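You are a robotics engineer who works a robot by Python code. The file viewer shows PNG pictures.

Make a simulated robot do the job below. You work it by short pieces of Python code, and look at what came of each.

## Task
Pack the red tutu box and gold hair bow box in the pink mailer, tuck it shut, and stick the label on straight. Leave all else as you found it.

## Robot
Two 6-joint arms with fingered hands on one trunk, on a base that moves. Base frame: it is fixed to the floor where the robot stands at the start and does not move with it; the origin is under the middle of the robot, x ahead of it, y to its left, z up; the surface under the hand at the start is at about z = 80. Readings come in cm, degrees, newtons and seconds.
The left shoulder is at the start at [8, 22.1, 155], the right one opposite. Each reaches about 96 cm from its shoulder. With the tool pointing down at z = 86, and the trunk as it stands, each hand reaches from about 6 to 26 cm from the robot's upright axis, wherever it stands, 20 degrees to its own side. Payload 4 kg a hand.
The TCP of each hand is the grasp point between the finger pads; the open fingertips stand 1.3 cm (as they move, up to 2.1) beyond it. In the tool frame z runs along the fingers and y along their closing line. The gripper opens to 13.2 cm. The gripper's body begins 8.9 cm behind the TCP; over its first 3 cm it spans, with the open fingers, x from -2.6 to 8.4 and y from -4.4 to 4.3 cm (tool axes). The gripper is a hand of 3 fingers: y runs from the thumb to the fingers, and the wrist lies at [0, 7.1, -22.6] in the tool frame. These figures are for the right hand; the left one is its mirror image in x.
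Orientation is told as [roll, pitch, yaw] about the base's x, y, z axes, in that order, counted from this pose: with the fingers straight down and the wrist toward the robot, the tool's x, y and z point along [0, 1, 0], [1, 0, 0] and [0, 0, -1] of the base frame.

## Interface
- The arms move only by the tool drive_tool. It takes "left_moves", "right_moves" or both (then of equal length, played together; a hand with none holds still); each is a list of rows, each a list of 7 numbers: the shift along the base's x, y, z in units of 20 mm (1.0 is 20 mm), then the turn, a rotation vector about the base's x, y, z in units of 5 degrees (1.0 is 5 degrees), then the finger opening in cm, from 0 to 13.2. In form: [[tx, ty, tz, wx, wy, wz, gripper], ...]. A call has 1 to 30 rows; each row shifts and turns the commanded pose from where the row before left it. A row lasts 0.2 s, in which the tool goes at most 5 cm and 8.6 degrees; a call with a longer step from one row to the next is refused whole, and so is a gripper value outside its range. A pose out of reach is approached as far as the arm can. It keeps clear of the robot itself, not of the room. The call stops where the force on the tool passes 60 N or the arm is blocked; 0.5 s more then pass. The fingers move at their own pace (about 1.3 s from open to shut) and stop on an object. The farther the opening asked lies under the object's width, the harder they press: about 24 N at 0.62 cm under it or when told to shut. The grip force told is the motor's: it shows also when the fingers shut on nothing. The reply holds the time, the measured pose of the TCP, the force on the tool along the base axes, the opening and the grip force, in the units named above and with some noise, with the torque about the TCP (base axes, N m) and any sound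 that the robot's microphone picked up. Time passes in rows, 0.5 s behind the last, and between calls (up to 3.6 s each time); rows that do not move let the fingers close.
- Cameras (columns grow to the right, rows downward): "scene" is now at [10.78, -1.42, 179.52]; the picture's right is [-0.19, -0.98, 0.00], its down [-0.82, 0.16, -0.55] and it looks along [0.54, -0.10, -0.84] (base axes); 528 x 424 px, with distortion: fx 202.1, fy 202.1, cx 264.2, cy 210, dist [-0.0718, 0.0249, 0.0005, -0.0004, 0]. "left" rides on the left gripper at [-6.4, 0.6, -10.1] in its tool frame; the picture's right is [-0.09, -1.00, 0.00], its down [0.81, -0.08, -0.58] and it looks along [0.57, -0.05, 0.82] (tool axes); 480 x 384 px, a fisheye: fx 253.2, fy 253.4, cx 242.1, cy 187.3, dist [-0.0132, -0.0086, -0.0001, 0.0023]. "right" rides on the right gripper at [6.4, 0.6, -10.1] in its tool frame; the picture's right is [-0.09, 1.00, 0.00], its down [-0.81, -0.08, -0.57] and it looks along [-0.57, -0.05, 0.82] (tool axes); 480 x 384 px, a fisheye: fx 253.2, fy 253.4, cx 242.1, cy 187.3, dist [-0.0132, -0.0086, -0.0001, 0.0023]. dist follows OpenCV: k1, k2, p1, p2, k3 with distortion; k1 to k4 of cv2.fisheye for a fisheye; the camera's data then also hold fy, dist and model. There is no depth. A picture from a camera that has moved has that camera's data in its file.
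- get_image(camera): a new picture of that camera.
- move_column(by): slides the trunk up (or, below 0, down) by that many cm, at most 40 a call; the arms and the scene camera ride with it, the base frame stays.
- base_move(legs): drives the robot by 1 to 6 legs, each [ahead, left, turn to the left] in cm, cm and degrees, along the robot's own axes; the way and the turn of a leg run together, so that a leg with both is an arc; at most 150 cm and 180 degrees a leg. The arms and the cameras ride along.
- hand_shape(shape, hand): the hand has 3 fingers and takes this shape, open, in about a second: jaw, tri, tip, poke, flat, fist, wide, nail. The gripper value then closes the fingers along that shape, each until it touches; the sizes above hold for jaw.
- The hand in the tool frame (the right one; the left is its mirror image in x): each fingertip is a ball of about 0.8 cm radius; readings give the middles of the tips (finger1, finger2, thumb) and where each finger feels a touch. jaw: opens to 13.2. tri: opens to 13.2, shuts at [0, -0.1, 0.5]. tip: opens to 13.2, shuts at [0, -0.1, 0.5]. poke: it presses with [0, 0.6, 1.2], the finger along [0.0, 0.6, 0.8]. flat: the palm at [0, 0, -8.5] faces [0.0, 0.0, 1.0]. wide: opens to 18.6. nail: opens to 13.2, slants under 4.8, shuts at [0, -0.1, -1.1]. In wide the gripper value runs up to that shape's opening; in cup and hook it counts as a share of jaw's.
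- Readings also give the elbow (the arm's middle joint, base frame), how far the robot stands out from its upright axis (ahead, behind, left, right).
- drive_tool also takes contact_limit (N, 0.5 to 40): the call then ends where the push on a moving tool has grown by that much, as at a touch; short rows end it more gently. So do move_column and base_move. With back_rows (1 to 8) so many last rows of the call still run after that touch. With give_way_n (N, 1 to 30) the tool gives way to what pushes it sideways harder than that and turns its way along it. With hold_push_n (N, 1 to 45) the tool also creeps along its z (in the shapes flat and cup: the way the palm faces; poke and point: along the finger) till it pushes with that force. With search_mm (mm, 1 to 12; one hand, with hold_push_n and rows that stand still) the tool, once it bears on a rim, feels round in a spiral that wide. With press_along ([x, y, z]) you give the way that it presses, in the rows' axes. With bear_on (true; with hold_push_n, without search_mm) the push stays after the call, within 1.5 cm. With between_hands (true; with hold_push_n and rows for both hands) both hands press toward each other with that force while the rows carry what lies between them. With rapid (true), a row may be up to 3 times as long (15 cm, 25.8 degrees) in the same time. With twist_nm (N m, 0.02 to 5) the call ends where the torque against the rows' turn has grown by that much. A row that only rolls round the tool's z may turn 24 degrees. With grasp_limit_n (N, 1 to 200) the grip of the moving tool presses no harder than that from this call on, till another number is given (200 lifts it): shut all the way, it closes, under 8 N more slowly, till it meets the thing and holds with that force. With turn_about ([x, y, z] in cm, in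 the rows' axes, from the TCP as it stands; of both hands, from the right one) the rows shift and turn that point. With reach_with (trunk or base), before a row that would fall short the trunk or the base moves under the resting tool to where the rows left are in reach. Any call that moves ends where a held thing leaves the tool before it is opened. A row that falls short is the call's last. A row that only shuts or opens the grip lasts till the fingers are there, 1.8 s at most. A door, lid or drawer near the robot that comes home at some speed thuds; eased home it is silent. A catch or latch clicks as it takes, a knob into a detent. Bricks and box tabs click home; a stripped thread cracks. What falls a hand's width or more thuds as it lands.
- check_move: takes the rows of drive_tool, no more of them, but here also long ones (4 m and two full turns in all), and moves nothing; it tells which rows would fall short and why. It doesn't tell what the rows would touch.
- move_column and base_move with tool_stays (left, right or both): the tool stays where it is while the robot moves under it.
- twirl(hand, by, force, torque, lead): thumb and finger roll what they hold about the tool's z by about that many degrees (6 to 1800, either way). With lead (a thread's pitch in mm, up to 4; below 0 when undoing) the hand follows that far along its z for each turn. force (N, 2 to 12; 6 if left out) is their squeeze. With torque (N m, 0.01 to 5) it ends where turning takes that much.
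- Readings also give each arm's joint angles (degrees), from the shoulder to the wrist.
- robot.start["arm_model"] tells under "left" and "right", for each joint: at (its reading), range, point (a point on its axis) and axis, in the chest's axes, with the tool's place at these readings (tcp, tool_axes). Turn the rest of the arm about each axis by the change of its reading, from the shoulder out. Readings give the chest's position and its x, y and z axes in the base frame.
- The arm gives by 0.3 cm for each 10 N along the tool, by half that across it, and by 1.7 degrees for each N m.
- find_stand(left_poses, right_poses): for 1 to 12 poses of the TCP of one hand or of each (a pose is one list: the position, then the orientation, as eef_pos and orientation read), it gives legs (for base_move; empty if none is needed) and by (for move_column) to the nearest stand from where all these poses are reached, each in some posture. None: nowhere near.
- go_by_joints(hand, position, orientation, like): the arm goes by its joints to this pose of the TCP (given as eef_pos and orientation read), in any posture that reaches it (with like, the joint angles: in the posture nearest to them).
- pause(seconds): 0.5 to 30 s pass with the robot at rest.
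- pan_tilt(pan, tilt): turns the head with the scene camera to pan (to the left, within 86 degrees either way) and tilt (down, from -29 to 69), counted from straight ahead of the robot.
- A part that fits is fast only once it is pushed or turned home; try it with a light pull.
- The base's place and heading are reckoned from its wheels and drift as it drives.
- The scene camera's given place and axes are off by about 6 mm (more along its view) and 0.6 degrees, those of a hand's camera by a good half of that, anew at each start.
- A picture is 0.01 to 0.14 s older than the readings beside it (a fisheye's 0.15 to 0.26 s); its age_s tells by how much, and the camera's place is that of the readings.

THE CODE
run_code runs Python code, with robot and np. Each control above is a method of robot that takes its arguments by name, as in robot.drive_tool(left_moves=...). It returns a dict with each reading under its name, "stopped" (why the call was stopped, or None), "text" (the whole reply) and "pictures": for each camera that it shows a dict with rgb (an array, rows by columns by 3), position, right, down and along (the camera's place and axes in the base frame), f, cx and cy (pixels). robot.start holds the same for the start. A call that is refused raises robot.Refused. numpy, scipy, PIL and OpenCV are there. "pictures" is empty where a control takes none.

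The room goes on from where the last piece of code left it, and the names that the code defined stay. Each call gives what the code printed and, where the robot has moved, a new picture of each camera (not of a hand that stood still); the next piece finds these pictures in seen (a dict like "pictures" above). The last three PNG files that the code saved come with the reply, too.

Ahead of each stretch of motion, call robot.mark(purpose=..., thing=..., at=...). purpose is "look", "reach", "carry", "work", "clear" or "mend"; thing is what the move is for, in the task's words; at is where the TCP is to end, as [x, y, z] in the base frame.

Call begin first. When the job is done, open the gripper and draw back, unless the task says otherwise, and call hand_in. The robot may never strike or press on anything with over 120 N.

Request:
begin()

```text
The code runs in /workdir/runs/start0.
t: 0.0
left_eef_pos: [58.94, 42.48, 96.27]
left_orientation: [0.0, 0.1, 0.0]
left_wrist_force: [-0.2, -0.8, 0.6]
left_wrist_torque: [0.01, 0.0, 0.01]
left_width: 13.21
left_gripper_force: 0.2
left_shape: jaw
left_fingertips: [[-1.19, 7.45, 0.56], [1.15, 7.4, 0.47], [0.04, -7.49, 0.38]]
left_joint angles: [19.5, 44.0, 0.0, 32.6, -13.6, -114.1, -20.9]
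left_elbow: [35.19, 31.81, 130.59]
right_eef_pos: [47.28, -50.1, 91.8]
right_orientation: [0.1, 0.1, 0.1]
right_wrist_force: [0.4, 0.0, -0.7]
right_wrist_torque: [-0.02, -0.01, 0.03]
right_width: 13.22
right_gripper_force: 0.1
right_shape: jaw
right_fingertips: [[1.22, 7.41, 0.47], [-1.17, 7.49, 0.52], [-0.02, -7.52, 0.41]]
right_joint angles: [31.3, 27.5, 0.0, 53.7, -21.6, -115.1, -34.5]
right_elbow: [25.93, -32.68, 123.57]
trunk travel left (down, up): [-80.2, 3.8]
robot x, y, heading: [0.18, 0.1, 0.0]
stands out: [72.3, 29.0, 47.5, 55.6]
chest position: [0.51, -0.02, 155.01]
chest axes: [[1.0, 0.0, -0.0032], [0.0, 1.0, 0.0002], [0.0032, -0.0002, 1.0]]
head pan, tilt: [-10.9, 56.7]
at 0 s; pictures: scene, right, left
```

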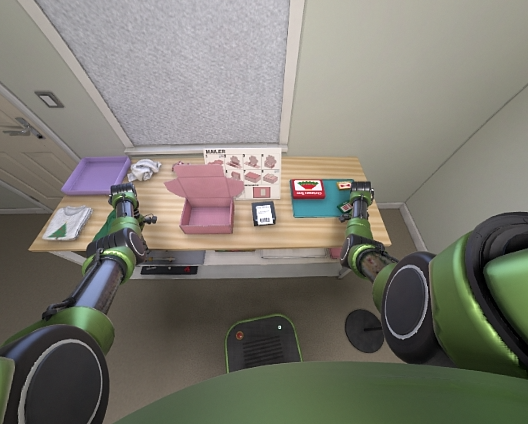

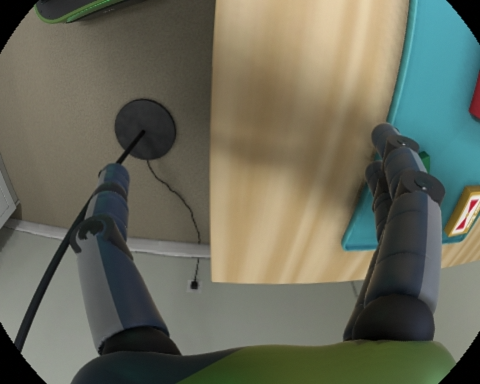

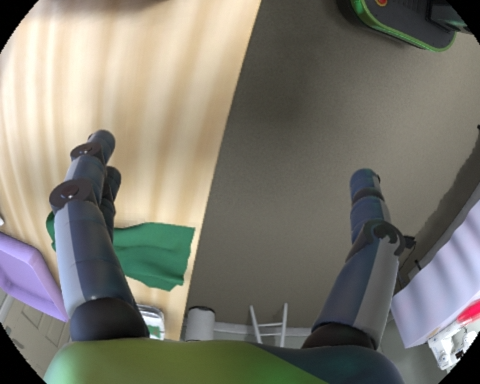

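```python
import cv2, json
from PIL import Image
print(robot.start.keys())
for k,v in robot.start['pictures'].items():
    print(k,{a:b for a,b in v.items() if a!='rgb'})
print(robot.start['arm_model'])
def crop(p,box,s,name):
    im=Image.fromarray(p['rgb'] if isinstance(p,dict) else p).crop(box)
    im=im.resize((int(im.width*s),int(im.height*s)),Image.LANCZOS); im.save(name)
S0=robot.start['pictures']['scene']
crop(S0,(150,135,300,255),7,'a.png')
crop(S0,(270,145,400,255),8,'b.png')
crop(S0,(20,135,190,285),6,'c.png')
```

```text
dict_keys(['stopped', 'text', 't', 'left_eef_pos', 'left_orientation', 'left_wrist_force', 'left_wrist_torque', 'left_width', 'left_gripper_force', 'left_shape', 'left_fingertips', 'left_joint angles', 'left_elbow', 'right_eef_pos', 'right_orientation', 'right_wrist_force', 'right_wrist_torque', 'right_width', 'right_gripper_force', 'right_shape', 'right_fingertips', 'right_joint angles', 'right_elbow', 'trunk travel left (down, up)', 'robot x, y, heading', 'stands out', 'chest position', 'chest axes', 'head pan, tilt', 'pictures', 'arm_model'])
scene {'position': array([ 10.78,  -1.42, 179.52]), 'right': array([-1.887e-01, -9.820e-01,  4.000e-04]), 'down': array([-0.8229,  0.1579, -0.5458]), 'along': array([ 0.5359, -0.1034, -0.8379]), 'f': 202.1, 'cx': 264.2, 'cy': 210.0, 'fy': 202.1, 'dist': array([-0.0718,  0.0249,  0.0005, -0.0004,  0.    ]), 'model': 'radial', 'age_s': 0.091}
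right {'position': array([ 47.98, -43.61, 101.9 ]), 'right': array([ 0.9957, -0.0923, -0.0028]), 'down': array([-0.0739, -0.8144,  0.5755]), 'along': array([-0.0554, -0.5728, -0.8178]), 'f': 253.2, 'cx': 242.1, 'cy': 187.3, 'fy': 253.4, 'dist': array([-0.0132, -0.0086, -0.0001,  0.0023]), 'model': 'fisheye', 'age_s': 0.238}
left {'position': array([ 59.5 ,  36.07, 106.23]), 'right': array([-0.9955, -0.0943,  0.0015]), 'down': array([-0.0762,  0.8145,  0.5751]), 'along': array([-0.0554,  0.5725, -0.8181]), 'f': 253.2, 'cx': 242.1, 'cy': 187.3, 'fy': 253.4, 'dist': array([-0.0132, -0.0086, -0.0001,  0.0023]), 'model': 'fisheye', 'age_s': 0.202}
{'left': {'at': [19.54, 43.96, 0.0, 32.57, -13.59, -114.13, -20.89], 'range': [[-107.0, 107.0], [-66.0, 124.0], [0.0, 0.0], [2.0, 147.0], [-164.0, 164.0], [-115.0, 115.0], [-172.0, 172.0]], 'point': [[7.48, 22.11, 10.4], [7.51, 22.11, 0.03], [14.9, 24.72, -8.04], [34.69, 31.72, -24.24], [43.91, 34.98, -30.45], [65.24, 42.55, -35.8], [60.77, 42.55, -41.19]], 'axis': [[-0.0032, 0.0002, 1.0], [0.3344, -0.9424, 0.0012], [0.0, 0.0, 0.0], [0.3344, -0.9424, 0.0012], [-0.9172, -0.3252, 0.2301], [0.2742, -0.9344, -0.2275], [0.6387, 0.0002, 0.7694]], 'slides': [False, False, False, False, False, False, False], 'tcp': [58.29, 42.54, -58.4], 'tool_axes': [[0.0001, 1.0, -0.0003], [1.0, -0.0001, 0.0053], [0.0053, -0.0003, -1.0]]}, 'right': {'at': [31.32, 27.48, 0.0, 53.69, -21.59, -115.06, -34.54], 'range': [[-107.0, 107.0], [-66.0, 124.0], [0.0, 0.0], [2.0, 147.0], [-164.0, 164.0], [-115.0, 115.0], [-172.0, 172.0]], 'point': [[7.48, -22.06, 10.4], [7.51, -22.06, 0.04], [11.98, -24.76, -9.92], [25.27, -32.81, -31.42], [34.03, -38.13, -36.82], [53.67, -50.07, -40.32], [49.2, -50.08, -45.7]], 'axis': [[0.0032, -0.0002, -1.0], [-0.5198, -0.8543, -0.0015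], [0.0, 0.0, 0.0], [-0.5198, -0.8543, -0.0015], [0.8447, -0.5137, -0.1506], [-0.4363, -0.8236, 0.3623], [-0.6388, -0.0002, -0.7694]], 'slides': [False, False, False, False, False, False, False], 'tcp': [46.72, -50.08, -62.92], 'tool_axes': [[0.0, 1.0, -0.0002], [1.0, 0.0, 0.0052], [0.0052, -0.0002, -1.0]]}}
at 0 s; pictures: a.png, b.png, c.png
```

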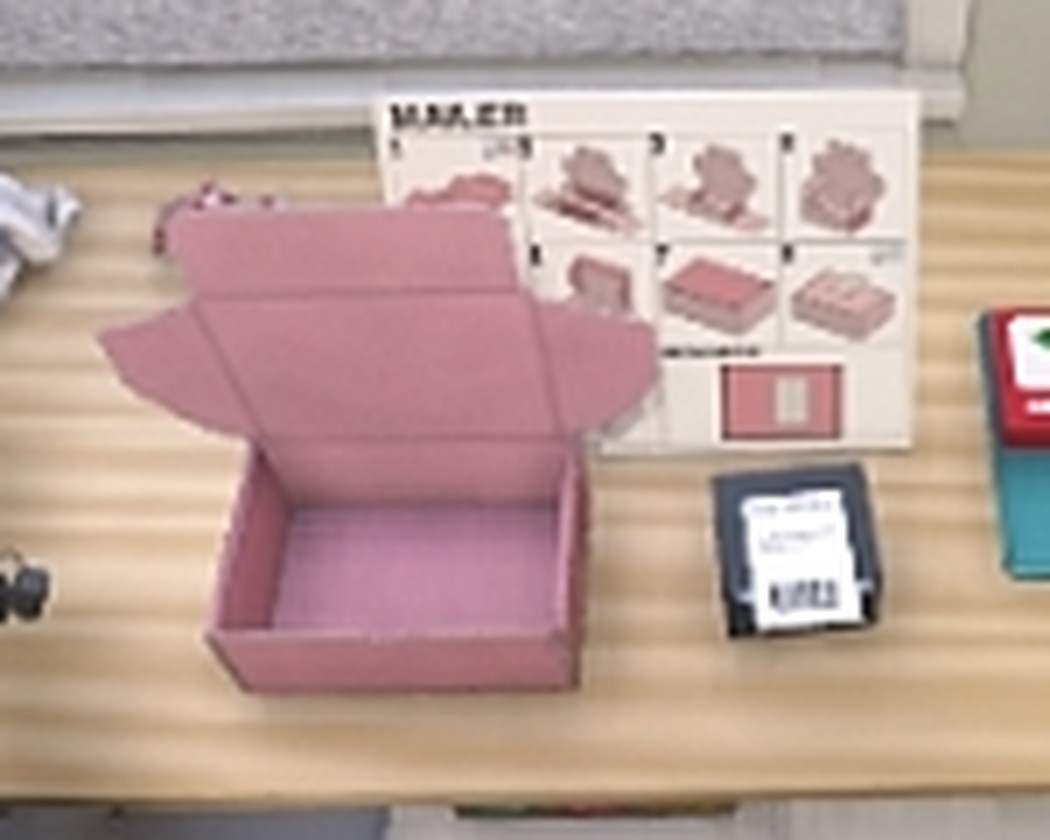

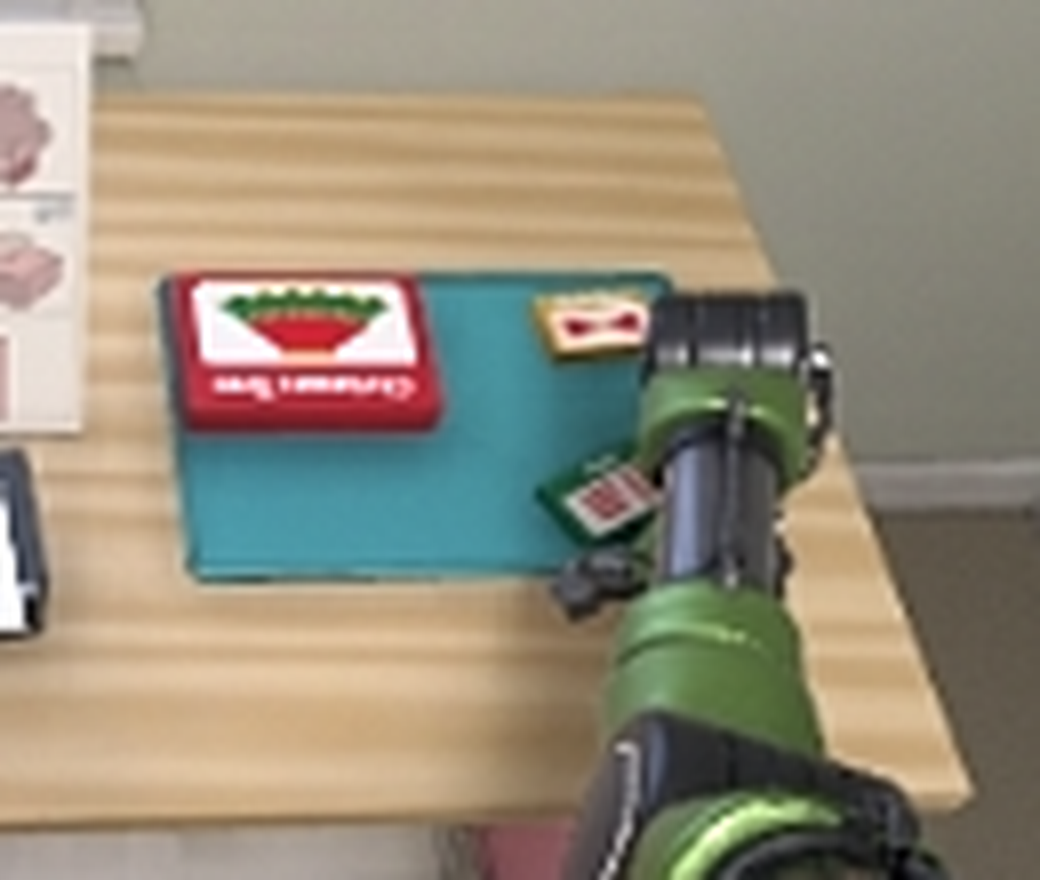

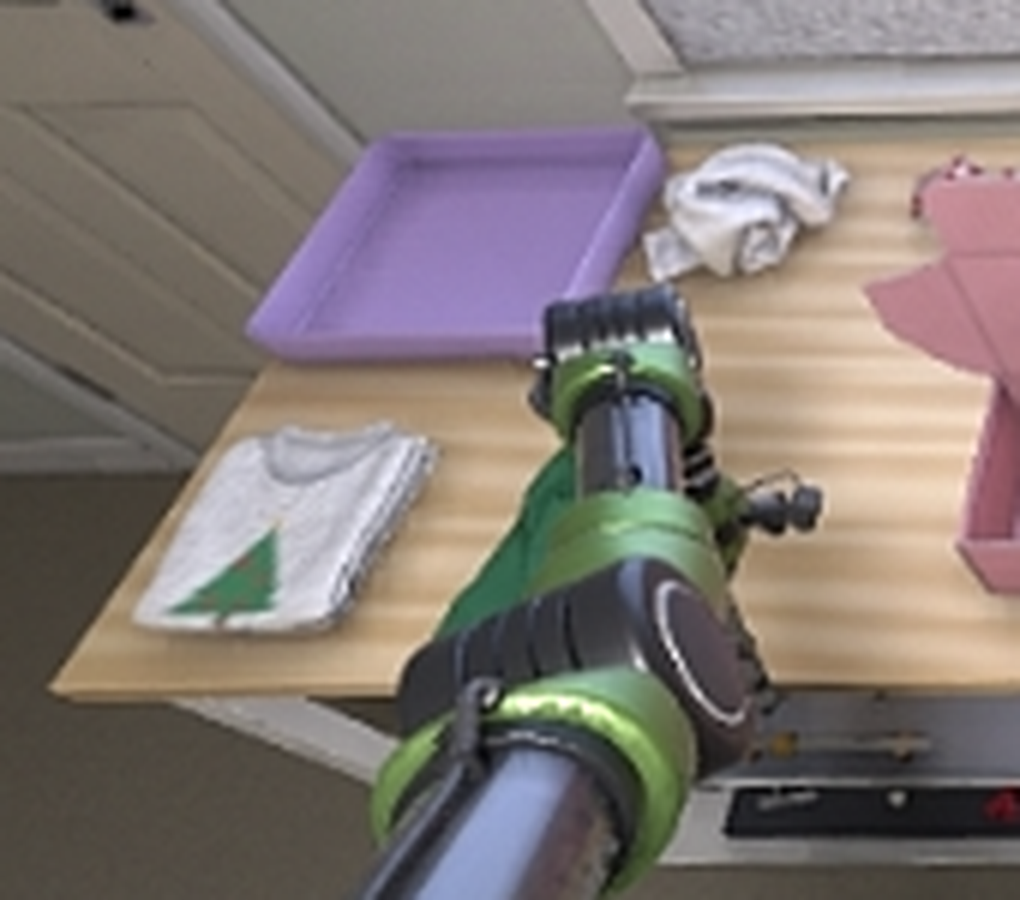

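```python
from scipy.spatial.transform import Rotation as Rot
from scipy.optimize import least_squares
np.set_printoptions(precision=2,suppress=True,linewidth=160)
def Kof(p): return np.array([[p['f'],0,p['cx']],[0,p.get('fy',p['f']),p['cy']],[0,0,1.]])
def Rof(p): return np.array([p['right'],p['down'],p['along']],float)
def ray(p,u,v):
    pt=np.array([[[u,v]]],float)
    if p['model']=='fisheye':
        xd=(u-p['cx'])/p['f']; yd=(v-p['cy'])/p['fy']; td=np.hypot(xd,yd); k=p['dist']; t=td
        for _ in range(20): t=td/(1+k[0]*t**2+k[1]*t**4+k[2]*t**6+k[3]*t**8)
        d=np.array([np.sin(t)*xd/max(td,1e-9),np.sin(t)*yd/max(td,1e-9),np.cos(t)])
    else:
        n=cv2.undistortPointsIter(pt,Kof(p),np.array(p['dist']),None,None,(3,50,1e-8))[0,0]
        d=np.array([n[0],n[1],1.])
    d=Rof(p).T@d
    return d/np.linalg.norm(d)
def onz(p,u,v,z):
    d=ray(p,u,v); o=np.array(p['position']); return o+d*(z-o[2])/d[2]
def onplane(p,u,v,P,n):
    d=ray(p,u,v); o=np.array(p['position']); n=np.array(n,float); return o+d*((np.array(P)-o)@n)/(d@n)
def proj(p,X):
    X=np.atleast_2d(np.array(X,float)); c=(X-np.array(p['position']))@Rof(p).T
    if p['model']=='fisheye':
        r=np.hypot(c[:,0],c[:,1]); t=np.arctan2(r,c[:,2]); k=p['dist']
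        td=t*(1+k[0]*t**2+k[1]*t**4+k[2]*t**6+k[3]*t**8); r=np.maximum(r,1e-9)
        return np.c_[p['cx']+p['f']*td*c[:,0]/r,p['cy']+p['fy']*td*c[:,1]/r]
    uv,_=cv2.projectPoints(c.reshape(-1,1,3),np.zeros(3),np.zeros(3),Kof(p),np.array(p['dist']))
    return uv.reshape(-1,2)
def tri(obs):
    A=np.zeros((3,3));b=np.zeros(3)
    for p,u,v in obs:
        d=ray(p,u,v);M=np.eye(3)-np.outer(d,d);A+=M;b+=M@np.array(p['position'])
    X=np.linalg.solve(A,b)
    return X,[np.linalg.norm(np.cross(X-np.array(p['position']),ray(p,u,v))) for p,u,v in obs]
r=robot.get_image(camera='scene'); print(r.keys(), r['pictures'].keys() if 'pictures' in r else None)
def avg(cam,n=8):
    ps=[robot.get_image(camera=cam)['pictures'][cam] for _ in range(n)]
    p=dict(ps[-1]); p['rgb']=np.mean([q['rgb'].astype(float) for q in ps],0).round().astype(np.uint8)
    for k in ('position','right','down','along'): p[k]=np.mean([q[k] for q in ps],0)
    return p
S1=avg('scene',10)
print(S1['position'],S1['along'], r.get('t'))
def zoom(p,box,s,name,grid=10,pts=None,lines=None):
    x0,y0,x1,y1=box
    im=cv2.resize(p['rgb'][y0:y1,x0:x1],None,fx=s,fy=s,interpolation=cv2.INTER_CUBIC).copy()
    f=lambda u,v:(int(round((u-x0+.5)*s-.5)),int(round((v-y0+.5)*s-.5)))
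    if grid:
        for u in range((x0//grid+1)*grid,x1,grid):
            cv2.line(im,(f(u,0)[0],0),(f(u,0)[0],8),(0,0,255),1); cv2.putText(im,str(u),(f(u,0)[0]-12,20),0,.4,(0,0,255),1)
        for v in range((y0//grid+1)*grid,y1,grid):
            cv2.line(im,(0,f(0,v)[1]),(8,f(0,v)[1]),(0,0,255),1); cv2.putText(im,str(v),(10,f(0,v)[1]+4),0,.4,(0,0,255),1)
    if pts is not None:
        for u,v in pts: cv2.circle(im,f(u,v),3,(0,255,0),1)
    if lines is not None:
        for L in lines:
            for a,b in zip(L[:-1],L[1:]): cv2.line(im,f(*a),f(*b),(0,255,0),1)
    Image.fromarray(im).save(name)
def unz(box,s,x,y): return (box[0]+(x+.5)/s-.5, box[1]+(y+.5)/s-.5)
zoom(S1,(155,140,295,245),8,'a.png')
def ortho(p,z,xr,yr,s,name,step=5):
    xs=np.arange(xr[1],xr[0],-1/s); ys=np.arange(yr[1],yr[0],-1/s)
    Y,X=np.meshgrid(ys,xs); uv=proj(p,np.c_[X.ravel(),Y.ravel(),np.full(X.size,z)]).reshape(*X.shape,2).astype(np.float32)
    im=cv2.remap(p['rgb'],uv[...,0],uv[...,1],cv2.INTER_CUBIC)
    if step:
      for x in range(int(np.ceil(xr[0]/step))*step,int(xr[1]),step):
        r_=int((xr[1]-x)*s); cv2.line(im,(0,r_),(10,r_),(0,0,255),1); cv2.putText(im,str(x),(12,r_+4),0,.4,(0,0,255),1)
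      for y in range(int(np.ceil(yr[0]/step))*step,int(yr[1]),step):
        c_=int((yr[1]-y)*s); cv2.line(im,(c_,0),(c_,10),(0,0,255),1); cv2.putText(im,str(y),(c_-10,22),0,.4,(0,0,255),1)
    if name: Image.fromarray(im).save(name)
    return im
ortho(S1,80,(30,125),(-85,60),8,'b.png');
```

```text
dict_keys(['stopped', 'text', 'taken', 'pictures']) dict_keys(['scene'])
[ 10.78  -1.42 179.52] [ 0.54 -0.1  -0.84] None
at 0 s; pictures: a.png, b.png
```

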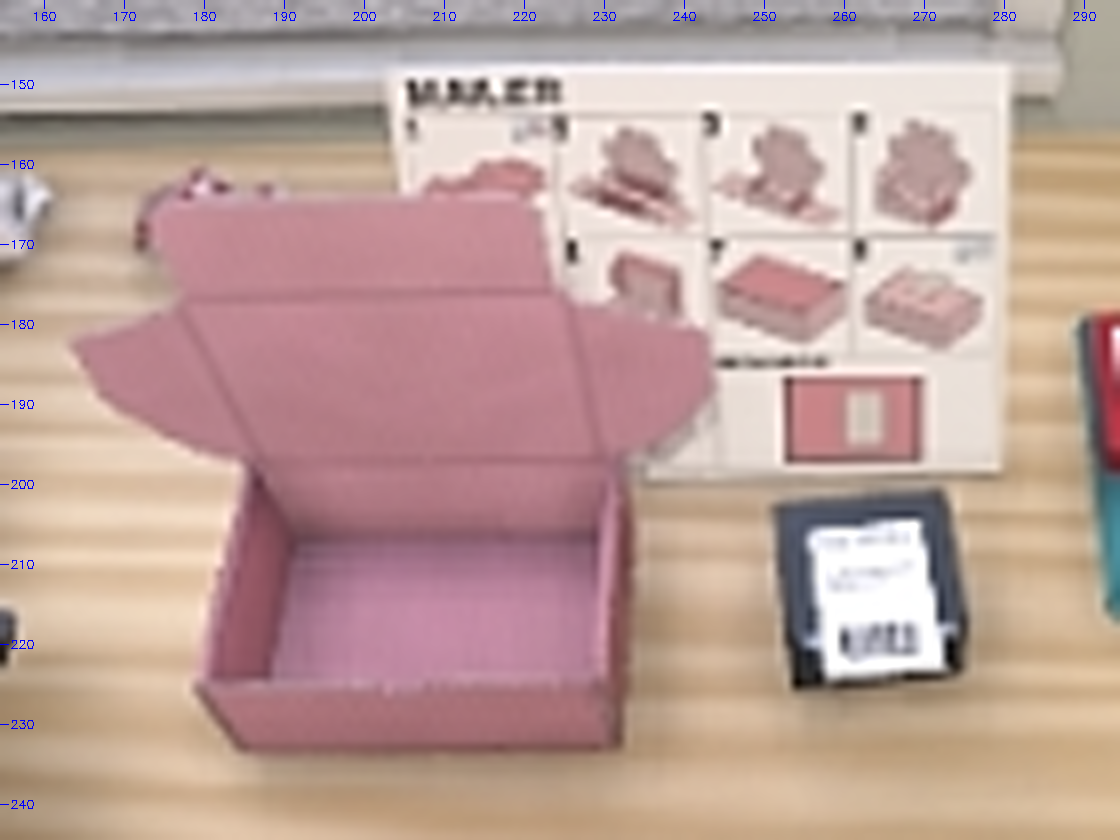

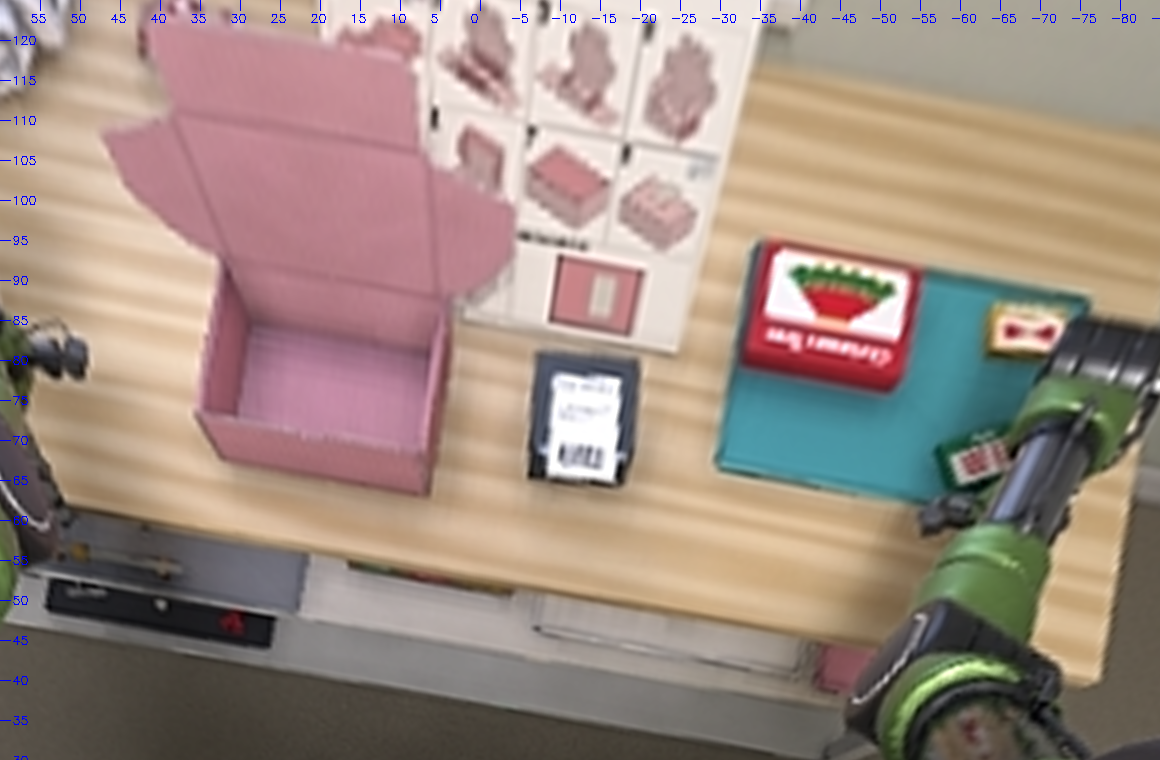

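```python
B=(155,140)
U=lambda x,y:unz(B,8,x,y)
obs={'fbl':U(240,750),'fbr':U(622,747),'ftl':U(195,686),'ftr':U(614,683),'btl':U(243,462),'btr':U(624,458)}
def Rz(a): a=np.radians(a); return np.array([[np.cos(a),-np.sin(a),0],[np.sin(a),np.cos(a),0],[0,0,1]])
def model(q):
    x,y,a,W,D,H=q; R=Rz(a); o=np.array([x,y,80.])
    return {k:o+R@np.array(v) for k,v in dict(fbl=(-D/2,W/2,0),fbr=(-D/2,-W/2,0),ftl=(-D/2,W/2,H),ftr=(-D/2,-W/2,H),btl=(D/2,W/2,H),btr=(D/2,-W/2,H)).items()}
f=lambda q:np.concatenate([proj(S1,model(q)[k])[0]-obs[k] for k in obs])
s=least_squares(f,[75,20,-10,26,18,9]); print(s.x,s.fun)
x,y,a,W,D,H=s.x; Rm=Rz(a); om=np.array([x,y,80.])
for nm,(px,yy) in {'lidL':((183,303),W/2-1),'lidR':((565,293),-W/2+1),'tuckL':((150,205),W/2-1),'tuckR':((540,200),-W/2+1),'hL':((255,462),W/2-1),'hR':((608,458),-W/2+1)}.items():
    P=onplane(S1,*U(*px),om+Rm@[0,yy,0],Rm@[0,1,0]); print(nm,Rm.T@(P-om))
zoom(S1,(280,165,370,230),12,'a.png')
zoom(S1,(235,175,290,235),16,'b.png')
R0=avg('right',6); zoom(R0,(300,40,480,300),4,'c.png',20)
```

```text
[74.12 17.71 -9.77 26.83 17.87  9.07] [-0.09  0.09  0.55 -0.18 -0.27  0.17 -0.77 -0.19  0.4   0.24  0.27 -0.12]
lidL [ 9.67 12.41 24.92]
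lidR [  6.65 -12.41  28.36]
tuckL [11.39 12.41 31.67]
tuckR [  5.91 -12.41  36.63]
hL [ 8.46 12.41  9.91]
hR [  7.87 -12.41  10.42]
at 0 s; pictures: a.png, b.png, c.png
```

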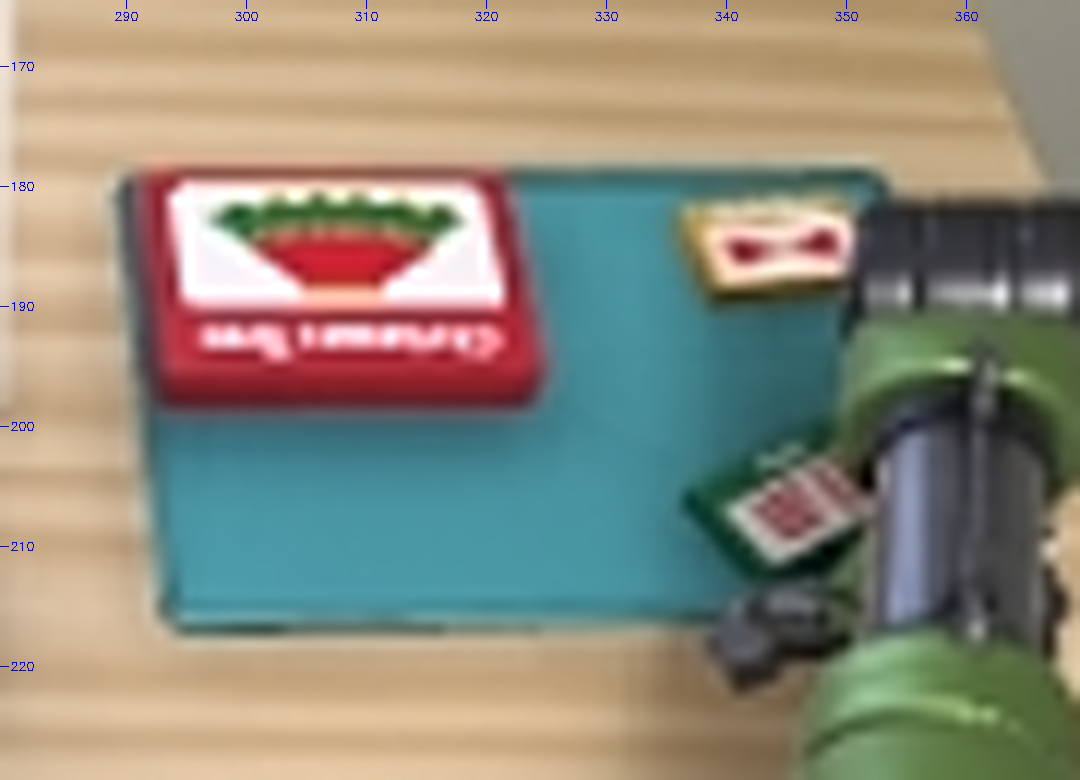

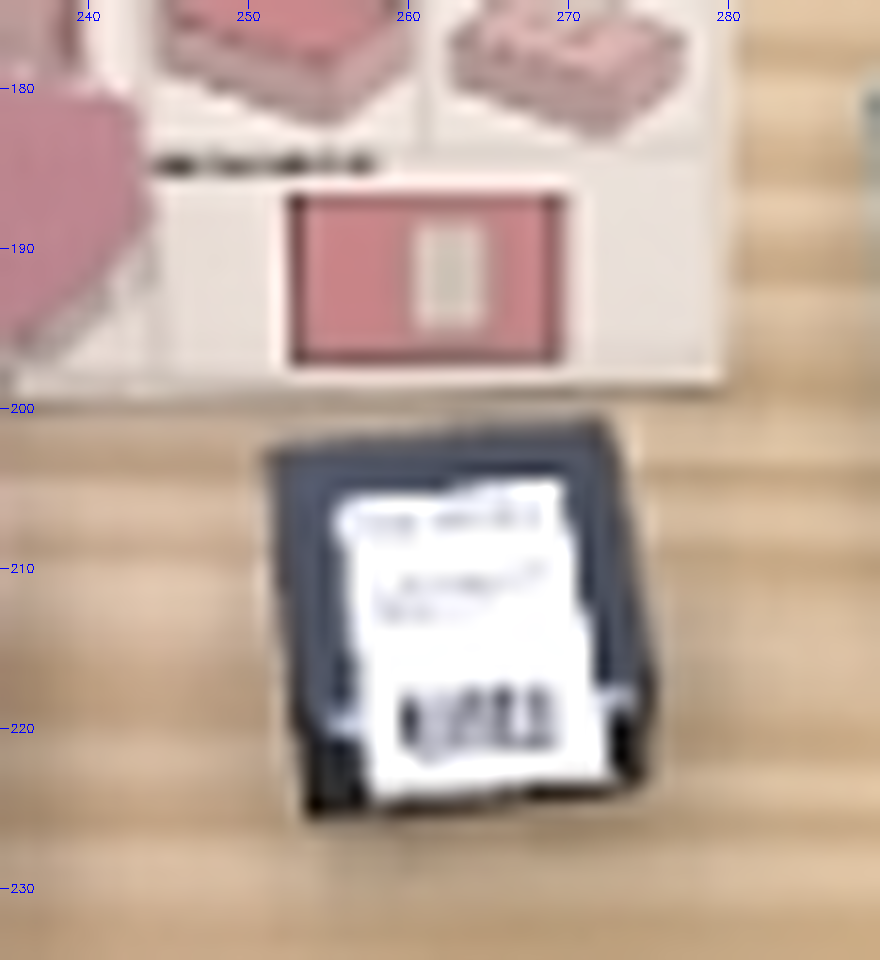

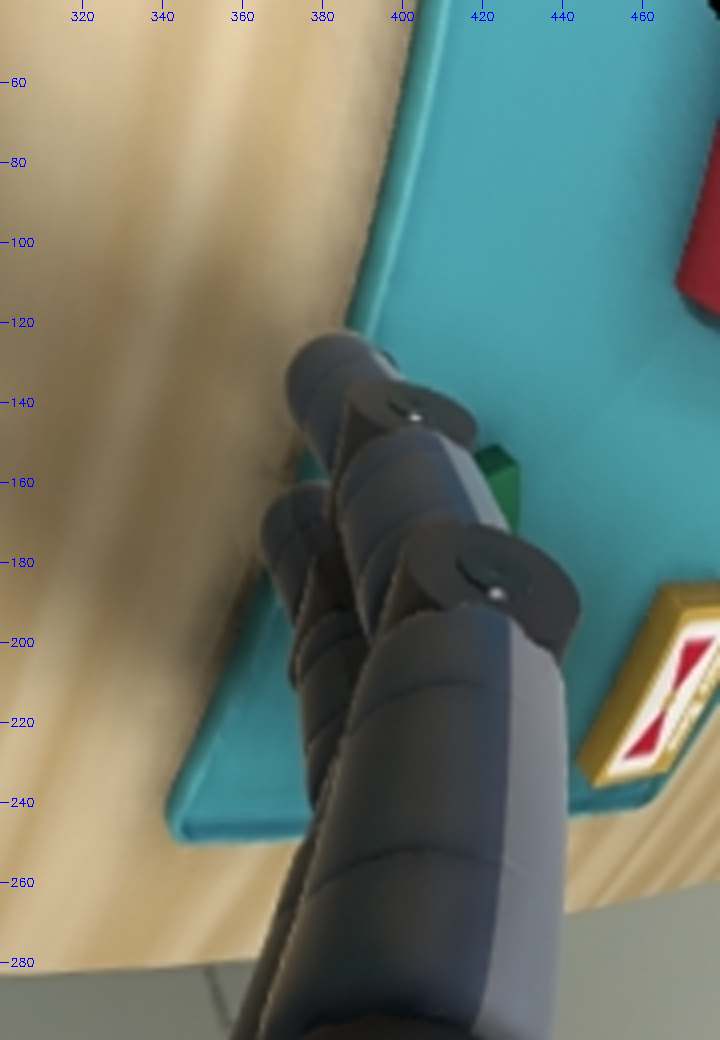

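```python
TH=-9.7; RT=Rz(TH)
toT=lambda P:(np.array(P,float))@RT
frT=lambda P:(np.array(P,float))@RT.T
def fitbox(views,q0,z0,fix={}):
    sg={'f':-1,'b':1,'l':1,'r':-1}
    def mod(q,k):
        x,y,a,W,D,H=q
        return np.array([x,y,z0])+Rz(a)@np.array([sg[k[0]]*D/2,sg[k[2]]*W/2,H if k[1]=='t' else 0])
    def f(q):
        return np.concatenate([proj(p,mod(q,k))[0]-np.array(uv) for p,o in views for k,uv in o.items()]+[[10*(q[i]-v)] for i,v in fix.items()])
    s=least_squares(f,q0); return s.x,s.fun
U=lambda x,y:unz((280,165),12,x,y)
print('red',*fitbox([(S1,dict(btl=U(146,165),btr=U(503,165),ftr=U(548,375),ftl=U(168,378),fbl=U(160,408),fbr=U(535,408)))],[82,-42,-10,18,13,4],80.4))
UR=lambda x,y:unz((300,40),4,x,y)
print('tray corner',tri([(S1,*U(885,180)),(R0,*UR(655,803))]))
print('red fbr',tri([(S1,*U(535,408)),(R0,*UR(678,287))]))
print('table corner',tri([(S1,*unz((270,145),8,973,797)),(R0,211,282)]))
print('gold ftl',tri([(S1,*U(708,283)),(R0,*UR(688,610))]), tri([(S1,*U(704,300)),(R0,*UR(667,585))]))
U=lambda x,y:unz((235,175),16,x,y)
print('disp',*fitbox([(S1,dict(btl=U(262,452),btr=U(608,420),ftr=U(660,700),ftl=U(298,735),fbl=U(305,820),fbr=U(648,785)))],[70,-12,-5,12,12,5],80))
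for z in (15,25,35): print('base front',z,onz(S1,262,315,z))
AM=robot.start['arm_model']
def fk(hand,q,allp=False):
    m=AM[hand]; R=np.eye(3); t=np.zeros(3); pts=[]
    for i in range(7):
        a=np.array(m['axis'][i]); p=np.array(m['point'][i]); pts.append(R@p+t)
        if np.linalg.norm(a)<.5: continue
        Ri=Rot.from_rotvec(a/np.linalg.norm(a)*np.radians(q[i]-m['at'][i])).as_matrix()
        t=t+R@(p-Ri@p); R=R@Ri
    P=R@np.array(m['tcp'])+t; T=R@np.array(m['tool_axes']).T
    return (P,T,pts) if allp else (P,T)
T0=np.array([[0,1,0],[1,0,0],[0,0,-1.]]).T
def Tof(rpy): return Rot.from_euler('xyz',rpy,degrees=True).as_matrix()@T0
def rpyof(T): return Rot.from_matrix(T@T0.T).as_euler('xyz',degrees=True)
IDX=[0,1,3,4,5,6]
def ik(hand,P,T,chest,head,q0,lim=True):
    Rc=Rz(head); Pc=Rc.T@(np.array(P)-np.array(chest)); Tc=Rc.T@T
    rg=np.array(AM[hand]['range'])[IDX]
    def f(x):
        q=np.zeros(7); q[IDX]=x; p,t=fk(hand,q)
        return np.r_[p-Pc,30*Rot.from_matrix(t@Tc.T).as_rotvec()]
    x0=np.clip(np.array(q0,float)[IDX],rg[:,0]+.1,rg[:,1]-.1)
    s=least_squares(f,x0,bounds=(rg[:,0],rg[:,1]) if lim else (-np.inf,np.inf),max_nfev=60)
    q=np.zeros(7); q[IDX]=s.x; return q,np.linalg.norm(s.fun)
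def ikall(hand,P,T,chest,head):
    out=[]
    for a,b,c in [(0,-60,0),(0,-60,120),(0,-60,-120),(120,60,0),(-120,60,0),(0,60,0),(90,-60,90),(-90,-60,-90),(90,-60,-90),(-90,-60,90)]:
        q,e=ik(hand,P,T,chest,head,[10,40,0,50,a,b,c])
        if e<.1 and not any(np.abs(q-o).max()<3 for o in out): out.append(q)
    return out
print(ikall('right',[47.28,-50.1,91.8],Tof([0,0,0]),[.51,0,155],0))
```

```text
red [ 84.17 -43.14 -10.6   19.17  14.06   2.69] [-0.09 -0.01 -0.03  0.03  0.02  0.09 -0.02 -0.12  0.11  0.04  0.01 -0.01]
tray corner (array([ 86.93, -75.37,  80.39]), [np.float64(0.6425935558954768), np.float64(0.6425935558954919)])
red fbr (array([ 75.21, -50.71,  80.26]), [np.float64(0.5852780569661694), np.float64(0.5852780569661649)])
table corner (array([ 39.82, -77.71,  79.24]), [np.float64(0.1378499965128858), np.float64(0.137849996512872)])
gold ftl (array([ 81.66, -63.11,  80.31]), [np.float64(0.23758295915301425), np.float64(0.23758295915299288)]) (array([ 81.69, -63.22,  78.76]), [np.float64(0.4015304389307721), np.float64(0.4015304389307826)])
disp [ 70.57 -12.32  -3.87  12.23  11.68   5.89] [ 0.23  0.06 -0.01 -0.08 -0.13 -0.1  -0.12  0.11 -0.07  0.08  0.12 -0.06]
base front 15 [25.81 -2.76 15.  ]
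base front 25 [24.89 -2.67 25.  ]
base front 35 [23.98 -2.59 35.  ]
[array([  31.25,   28.02,    0.  ,   52.26,  -21.58, -114.51,  -34.19]), array([ 31.26,  28.03,   0.  ,  52.25, 158.4 , 114.51, 145.79])]
at 0 s; pictures: none, as the robot has not moved
```

```python
def TT(rpy): return RT@Tof(rpy)
def test(hand,st,PT,rpy):
    ch=frT([st[0]+.3,st[1],st[2]])
    return [np.round(q[IDX]).astype(int).tolist() for q in ikall(hand,frT(PT),TT(rpy),ch,TH)]
for st in [(20,0,135),(20,15,135),(20,-15,135),(20,0,145),(20,15,125)]:
    print('stand',st)
    for nm,P in dict(red=(90.2,-28.3,82),gold=(93.2,-52.5,81.5),mail=(70.1,29.9,82),mailup=(68,29.9,98)).items():
        for yaw in (0,180):
            print('  ',nm,yaw,test('right',st,P,[0,0,yaw]))
```

```text
stand (20, 0, 135)
   red 0 []
   red 180 []
   gold 0 []
   gold 180 []
   mail 0 []
   mail 180 [[-56, 44, 41, -36, -65, -115], [-56, 44, 41, 144, 65, 65]]
   mailup 0 [[-48, 77, 2, 30, -107, 49]]
   mailup 180 [[-58, 44, 69, -33, -89, -129], [-58, 44, 69, 147, 89, 51]]
stand (20, 15, 135)
   red 0 []
   red 180 [[21, 35, 57, 16, -56, 154], [21, 35, 57, -164, 56, -26]]
   gold 0 []
   gold 180 []
   mail 0 []
   mail 180 [[-46, 21, 81, -29, -74, -132], [-46, 21, 81, 151, 74, 48]]
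   mailup 0 []
   mailup 180 [[-48, 26, 101, -29, -97, -143], [-48, 26, 101, 151, 97, 37]]
stand (20, -15, 135)
   red 0 []
   red 180 [[-9, 29, 68, -7, -58, -169]]
   gold 0 []
   gold 180 [[15, 38, 52, 12, -52, 161]]
   mail 0 []
   mail 180 []
   mailup 0 []
   mailup 180 []
stand (20, 0, 145)
   red 0 []
   red 180 [[6, 32, 47, 7, -39, 170]]
   gold 0 []
   gold 180 []
   mail 0 []
   mail 180 []
   mailup 0 []
   mailup 180 [[-58, 40, 58, -34, -77, -121], [-58, 40, 58, 146, 77, 59]]
stand (20, 15, 125)
   red 0 []
   red 180 [[21, 37, 71, 14, -71, 159]]
   gold 0 []
   gold 180 []
   mail 0 []
   mail 180 [[-46, 24, 93, -28, -87, -140], [-46, 24, 93, 152, 87, 40]]
   mailup 0 []
   mailup 180 [[-48, 35, 105, -30, -108, -150], [-48, 35, 105, 150, 108, 30]]
at 0 s; pictures: none, as the robot has not moved
```

```python
from scipy.spatial.transform import Slerp, RotationSpline
from scipy.interpolate import PchipInterpolator
ST=dict(robot.start)
def upd(r,show=True):
    global ST
    for k,v in r.items():
        if k!='pictures': ST[k]=v
    if show:
        print('t',r.get('t'),'stopped:',r.get('stopped'))
        for h in ('left','right'):
            if h+'_eef_pos' in r:
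                print(' ',h,'T',toT(r[h+'_eef_pos']),'rpyT',rpyof(RT.T@Tof(r[h+'_orientation'])),'F',toT(r[h+'_wrist_force']),'w',r[h+'_width'],'g',r[h+'_gripper_force'],'q',np.round(np.array(r[h+'_joint angles'])[IDX]))
        ex=[l for l in r['text'].split('\n') if not any(l.startswith(s) for s in ('t:','left_eef','right_eef','left_or','right_or','left_wrist','right_wrist','left_wid','right_wid','left_grip','right_grip','left_sh','right_sh','left_fingertips','right_fingertips','left_joint','right_joint','left_elbow','right_elbow','trunk tr','stands out','chest axes','head pan'))]
        print('  '+' | '.join(ex))
    return r
def cur(h): return np.array(ST[h+'_eef_pos'],float),Tof(ST[h+'_orientation']),float(ST[h+'_width'])
GR={'left':13.2,'right':13.2}
def poses(h,wps,start=None,ease=True):
    """wps: list of (nrows, P(base), T, grip). smooth path through them"""
    P0,T0_,_=cur(h) if start is None else start
    ts=np.cumsum([0]+[w[0] for w in wps]); N=ts[-1]
    Ps=np.array([P0]+[w[1] for w in wps]); Rs=Rot.from_matrix([T0_]+[w[2] for w in wps]); gs=[GR[h]]+[w[3] for w in wps]
    t=np.arange(N+1,dtype=float)
    if ease and N>=5:
        v=np.ones(N); v[0]=v[-1]=.45; 
        if N>=8: v[1]=v[-2]=.85
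        t=np.r_[0,np.cumsum(v)]*N/v.sum(); t[-1]=N
    P=PchipInterpolator(ts,Ps)(t) if len(ts)>2 else Ps[0]+np.outer(t/N,Ps[1]-Ps[0])
    R=Slerp(ts,Rs)(np.clip(t,0,N)).as_matrix(); g=np.interp(t,ts,gs)
    return P,R,g
def torows(P,R,g):
    rows=[]
    for i in range(1,len(P)):
        rv=np.degrees(Rot.from_matrix(R[i]@R[i-1].T).as_rotvec())
        rows.append([float(x) for x in np.r_[(P[i]-P[i-1])/2,rv/5,g[i]]])
    return rows
def simq(h,P,R,chest=None,head=None,q=None,every=1):
    chest=ST['chest position'] if chest is None else chest
    head=np.degrees(np.arctan2(ST['chest axes'][0][1],ST['chest axes'][0][0])) if head is None else head
    q=np.array(ST[h+'_joint angles']) if q is None else q
    for i,(p,t) in enumerate(zip(P,R)):
        q,e=ik(h,p,t,chest,head,q)
        if i%every==0 or i==len(P)-1 or e>.3: print(i,np.round(q[IDX]),round(e,2))
    return q
def mx(rows):
    a=np.array(rows); return round(np.linalg.norm(a[:,:3],axis=1).max()*2,2),round(np.linalg.norm(a[:,3:6],axis=1).max()*5,2)
def plan(L=None,R=None,ease=True):
    kw={}
    if L: kw['left_moves']=torows(*poses('left',L,ease=ease))
    if R: kw['right_moves']=torows(*poses('right',R,ease=ease))
    return kw
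def chk(kw):
    print({k:(len(v),mx(v)) for k,v in kw.items()}); print(robot.check_move(**kw)['text'])
def go(kw,show=True,**o):
    r=robot.drive_tool(**kw,**o)
    for h in GR:
        if h+'_moves' in kw: GR[h]=kw[h+'_moves'][-1][6]
    return upd(r,show)
for st in [(19,-18,133),(19,-22,133),(20,-22,128)]:
    print(st,test('left',st,(90.2,-28.3,82),[0,0,180]),test('left',st,(84,-28.3,98),[0,0,180]),test('right',st,(93.2,-52.5,81.5),[0,0,100]),test('right',st,(86,-52.5,98),[0,0,100]))
for st in [(15,30,133),(10,30,133),(5,30,133)]:
    print(st,test('left',st,(70.1,29.9,82),[0,0,180]),test('left',st,(70,29.9,98),[0,0,180]),test('right',st,(70,28,85),[0,0,90]),test('right',st,(70,28,98),[0,0,90]))
```

```text
(19, -18, 133) [[-30, 51, 33, -25, -50, -140], [-30, 51, 33, 155, 50, 40]] [[-33, 42, 77, -21, -84, -151], [-33, 42, 77, 160, 84, 29]] [[5, 53, 27, -41, -73, -95], [5, 53, 27, 139, 73, 85]] [[5, 39, 81, -40, -104, -121], [5, 39, 81, 140, 104, 59]]
(19, -22, 133) [[-27, 44, 45, -21, -54, -146], [-27, 44, 45, 159, 54, 34]] [[-30, 38, 83, -19, -85, -155], [-30, 38, 83, 162, 85, 25]] [[1, 52, 29, -41, -76, -93], [1, 52, 29, 139, 76, 87]] [[1, 39, 81, -41, -106, -119], [1, 39, 81, 139, 106, 61]]
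(20, -22, 128) [[-27, 42, 58, -19, -64, -150], [-27, 42, 58, 161, 64, 30]] [[-30, 41, 87, -19, -92, -157], [-30, 41, 87, 161, 92, 23]] [[1, 46, 48, -39, -87, -102], [1, 46, 48, 141, 87, 78]] [[1, 41, 86, -43, -112, -124], [1, 41, 86, 137, 112, 56]]
(15, 30, 133) [[-29, 13, 95, -19, -73, -151], [-29, 13, 95, 161, 73, 29]] [[-29, 23, 110, -18, -96, -159], [-29, 23, 110, 162, 96, 21]] [] []
(10, 30, 133) [[-26, 20, 85, -18, -69, -153], [-26, 20, 85, 162, 69, 27]] [[-26, 29, 100, -16, -92, -160], [-26, 29, 100, 164, 92, 20]] [] []
(5, 30, 133) [[-24, 27, 74, -17, -65, -154], [-24, 27, 74, 163, 65, 26]] [[-24, 35, 90, -15, -87, -160]] [[-25, 44, 50, -38, -109, -73], [-25, 44, 50, 142, 109, 107]] []
at 0 s; pictures: none, as the robot has not moved
```

```python
L=[(14,np.array([56,19,108.]),Tof([0,0,-100]),13.2)]
Rr=[(14,np.array([57,-42,106.]),Tof([0,0,65]),12.0)]
simq('left',*poses('left',L)[:2],every=3); simq('right',*poses('right',Rr)[:2],every=3)
kw=plan(L,Rr); chk(kw)
```

```text
0 [  19.   46.   28.  -13. -112.  -20.] 0.0
2 [  16.   42.   37.  -19. -115.  -29.] 0.88
3 [  14.   40.   41.  -22. -115.  -36.] 1.82
4 [  12.   37.   47.  -26. -115.  -43.] 2.53
5 [   9.   32.   56.  -30. -115.  -51.] 2.89
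6 [   7.   29.   64.  -33. -115.  -59.] 2.85
7 [   4.   26.   71.  -36. -115.  -66.] 2.5
8 [   1.   24.   76.  -38. -115.  -73.] 1.92
9 [  -1.   22.   81.  -40. -115.  -79.] 1.17
10 [  -4.   21.   85.  -42. -115.  -85.] 0.31
12 [  -9.   19.   92.  -43. -112.  -97.] 0.0
14 [ -12.   17.   96.  -43. -109. -104.] 0.0
0 [  31.   28.   52.  -22. -115.  -34.] 0.0
3 [  28.   27.   58.  -27. -115.  -45.] 0.41
4 [  26.   27.   60.  -29. -115.  -50.] 0.5
5 [  25.   26.   63.  -31. -115.  -54.] 0.47
6 [  23.   26.   66.  -33. -115.  -59.] 0.34
9 [  19.   25.   72.  -38. -114.  -73.] 0.0
12 [  16.   25.   78.  -41. -110.  -87.] 0.0
14 [  15.   26.   80.  -42. -109.  -92.] 0.0
{'left_moves': (14, (np.float64(2.1), np.float64(7.94))), 'right_moves': (14, (np.float64(1.51), np.float64(5.15)))}
left hand would fall short: row 2, 3, 4, 5, 6, 7, 8, 9, 10, 11, 12, 13, 14 (row 2: joint 5 at its end (1 is at the shoulder); short by 1.9 cm and 7.0 degrees; another posture of the arm reaches the last pose; with reach_with the robot looks for a place from which the rows are in reach)
right hand would fall short: row 2, 4 (row 2: joint 5 at its end (1 is at the shoulder); short by 0.7 cm and 2.0 degrees; another posture of the arm reaches the last pose; with reach_with the robot looks for a place from which the rows are in reach)
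left fingertips at the last pose, as now bent (base frame): [[53.3, 12.0, 107.6], [55.7, 11.6, 107.6], [57.1, 26.4, 107.6]]
right fingertips at the last pose, as now bent (base frame): [[59.0, -34.8, 105.6], [61.1, -35.8, 105.6], [53.7, -48.8, 105.7]]
at 0 s; pictures: scene
```

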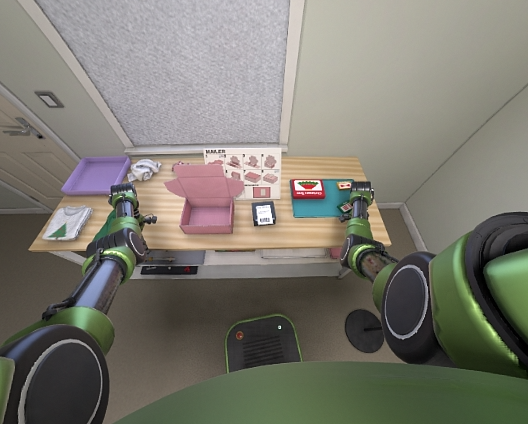

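```python
def RX(a): return Rot.from_euler('x',a,degrees=True).as_matrix()
def RY(a): return Rot.from_euler('y',a,degrees=True).as_matrix()
def Tb(yaw,fw=0,lf=0): return RX(lf)@RY(-fw)@Rz(yaw)@T0      # base axes: fingers lean forward / to the left
def Tt(yaw,fw=0,lf=0): return RT@Tb(yaw,fw,lf)
L=[(6,np.array([59.5,34,101.]),Tb(-36,9),13.2),(10,np.array([59,19,109.]),Tb(-100,8),13.2)]
Rr=[(6,np.array([52,-47,97.]),Tb(26,6),13.0),(10,np.array([59,-41,107.]),Tb(70,8),12.5)]
simq('left',*poses('left',L)[:2],every=3); simq('right',*poses('right',Rr)[:2],every=3)
kw=plan(L,Rr); print({k:mx(v) for k,v in kw.items()}); t=robot.check_move(**kw)['text']; print(t)
if 'fall short' not in t:
    robot.mark(purpose='reach',thing='red tutu box and gold hair bow box',at=[84.2,-43.1,82])
    go(kw)
    L1=avg('left',5); R1=avg('right',5)
    zoom(L1,(0,0,480,384),2.5,'a.png',20); zoom(R1,(0,0,480,384),2.5,'b.png',20)
```

```text
0 [  19.   46.   28.  -13. -112.  -20.] 0.0
2 [  17.   40.   41.  -18. -115.  -28.] 0.62
3 [  15.   37.   47.  -21. -115.  -33.] 1.24
4 [  13.   33.   56.  -23. -115.  -39.] 1.5
5 [  11.   29.   63.  -26. -115.  -45.] 1.41
6 [   9.   26.   70.  -28. -115.  -50.] 1.02
7 [   7.   25.   75.  -31. -115.  -56.] 0.69
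9 [   2.   22.   81.  -36. -114.  -67.] 0.0
12 [  -5.   20.   89.  -41. -110.  -83.] 0.0
15 [ -11.   18.   96.  -43. -105.  -97.] 0.0
16 [ -12.   17.   97.  -43. -104. -100.] 0.0
0 [  31.   28.   52.  -22. -115.  -34.] 0.0
3 [  28.   26.   60.  -26. -114.  -44.] 0.0
6 [  25.   23.   69.  -30. -112.  -56.] 0.0
9 [  21.   23.   75.  -34. -110.  -67.] 0.0
12 [  17.   23.   81.  -37. -107.  -79.] 0.0
15 [  14.   23.   85.  -39. -104.  -90.] 0.0
16 [  14.   23.   86.  -39. -103.  -92.] 0.0
{'left_moves': (np.float64(1.9), np.float64(7.01)), 'right_moves': (np.float64(1.53), np.float64(4.86))}
left hand would fall short: row 2, 3, 4, 5, 6, 7, 8, 9, 10, 11, 12, 13, 14, 15, 16 (row 2: joint 5 at its end (1 is at the shoulder); short by 1.5 cm and 5.0 degrees; another posture of the arm reaches the last pose; with reach_with the robot looks for a place from which the rows are in reach)
left fingertips at the last pose, as now bent (base frame): [[56.4, 12.0, 108.2], [58.7, 11.5, 108.6], [60.1, 26.4, 108.8]]
right fingertips at the last pose, as now bent (base frame): [[60.3, -33.6, 106.7], [62.6, -34.4, 107.0], [56.4, -48.0, 106.2]]
at 0 s; pictures: scene
```

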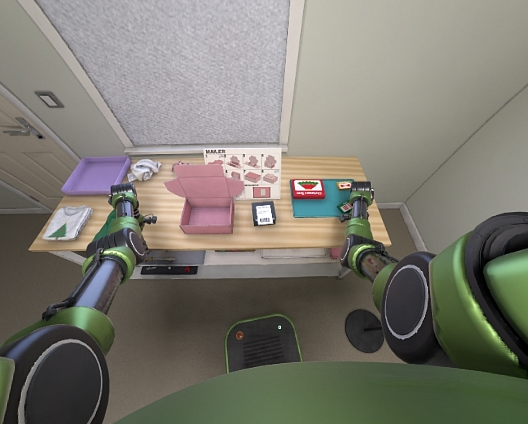

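```python
L=[(3,np.array([60.2,39.5,98.]),Tb(-12,11),13.2),(4,np.array([61,33,101.5]),Tb(-40,15),13.2),(9,np.array([59,19,109.]),Tb(-100,8),13.2)]
simq('left',*poses('left',L)[:2],every=3)
kw=plan(L,Rr); print({k:mx(v) for k,v in kw.items()}); t=robot.check_move(**kw)['text']; print(t)
if 'fall short' not in t:
    robot.mark(purpose='reach',thing='red tutu box and gold hair bow box',at=[84.2,-43.1,82])
    go(kw)
    L1=avg('left',5); R1=avg('right',5)
    zoom(L1,(0,0,480,384),2.5,'a.png',20); zoom(R1,(0,0,480,384),2.5,'b.png',20)
```

```text
0 [  19.   46.   28.  -13. -112.  -20.] 0.0
3 [  17.   33.   55.  -16. -115.  -30.] 0.08
6 [  10.   26.   72.  -26. -114.  -46.] 0.0
9 [   2.   22.   82.  -34. -111.  -63.] 0.0
12 [  -5.   20.   89.  -40. -108.  -81.] 0.0
15 [ -11.   18.   96.  -43. -104.  -97.] 0.0
16 [ -12.   17.   97.  -43. -104. -100.] 0.0
{'left_moves': (np.float64(2.18), np.float64(7.75)), 'right_moves': (np.float64(1.53), np.float64(4.86))}
left hand would fall short: row 3, 5 (row 3: joint 5 at its end (1 is at the shoulder); short by 1.5 cm and 6.0 degrees; another posture of the arm reaches the last pose; with reach_with the robot looks for a place from which the rows are in reach)
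left fingertips at the last pose, as now bent (base frame): [[56.4, 11.9, 108.3], [58.7, 11.5, 108.6], [60.1, 26.4, 108.9]]
right fingertips at the last pose, as now bent (base frame): [[60.3, -33.6, 106.7], [62.6, -34.4, 107.0], [56.4, -48.0, 106.2]]
at 0 s; pictures: scene
```

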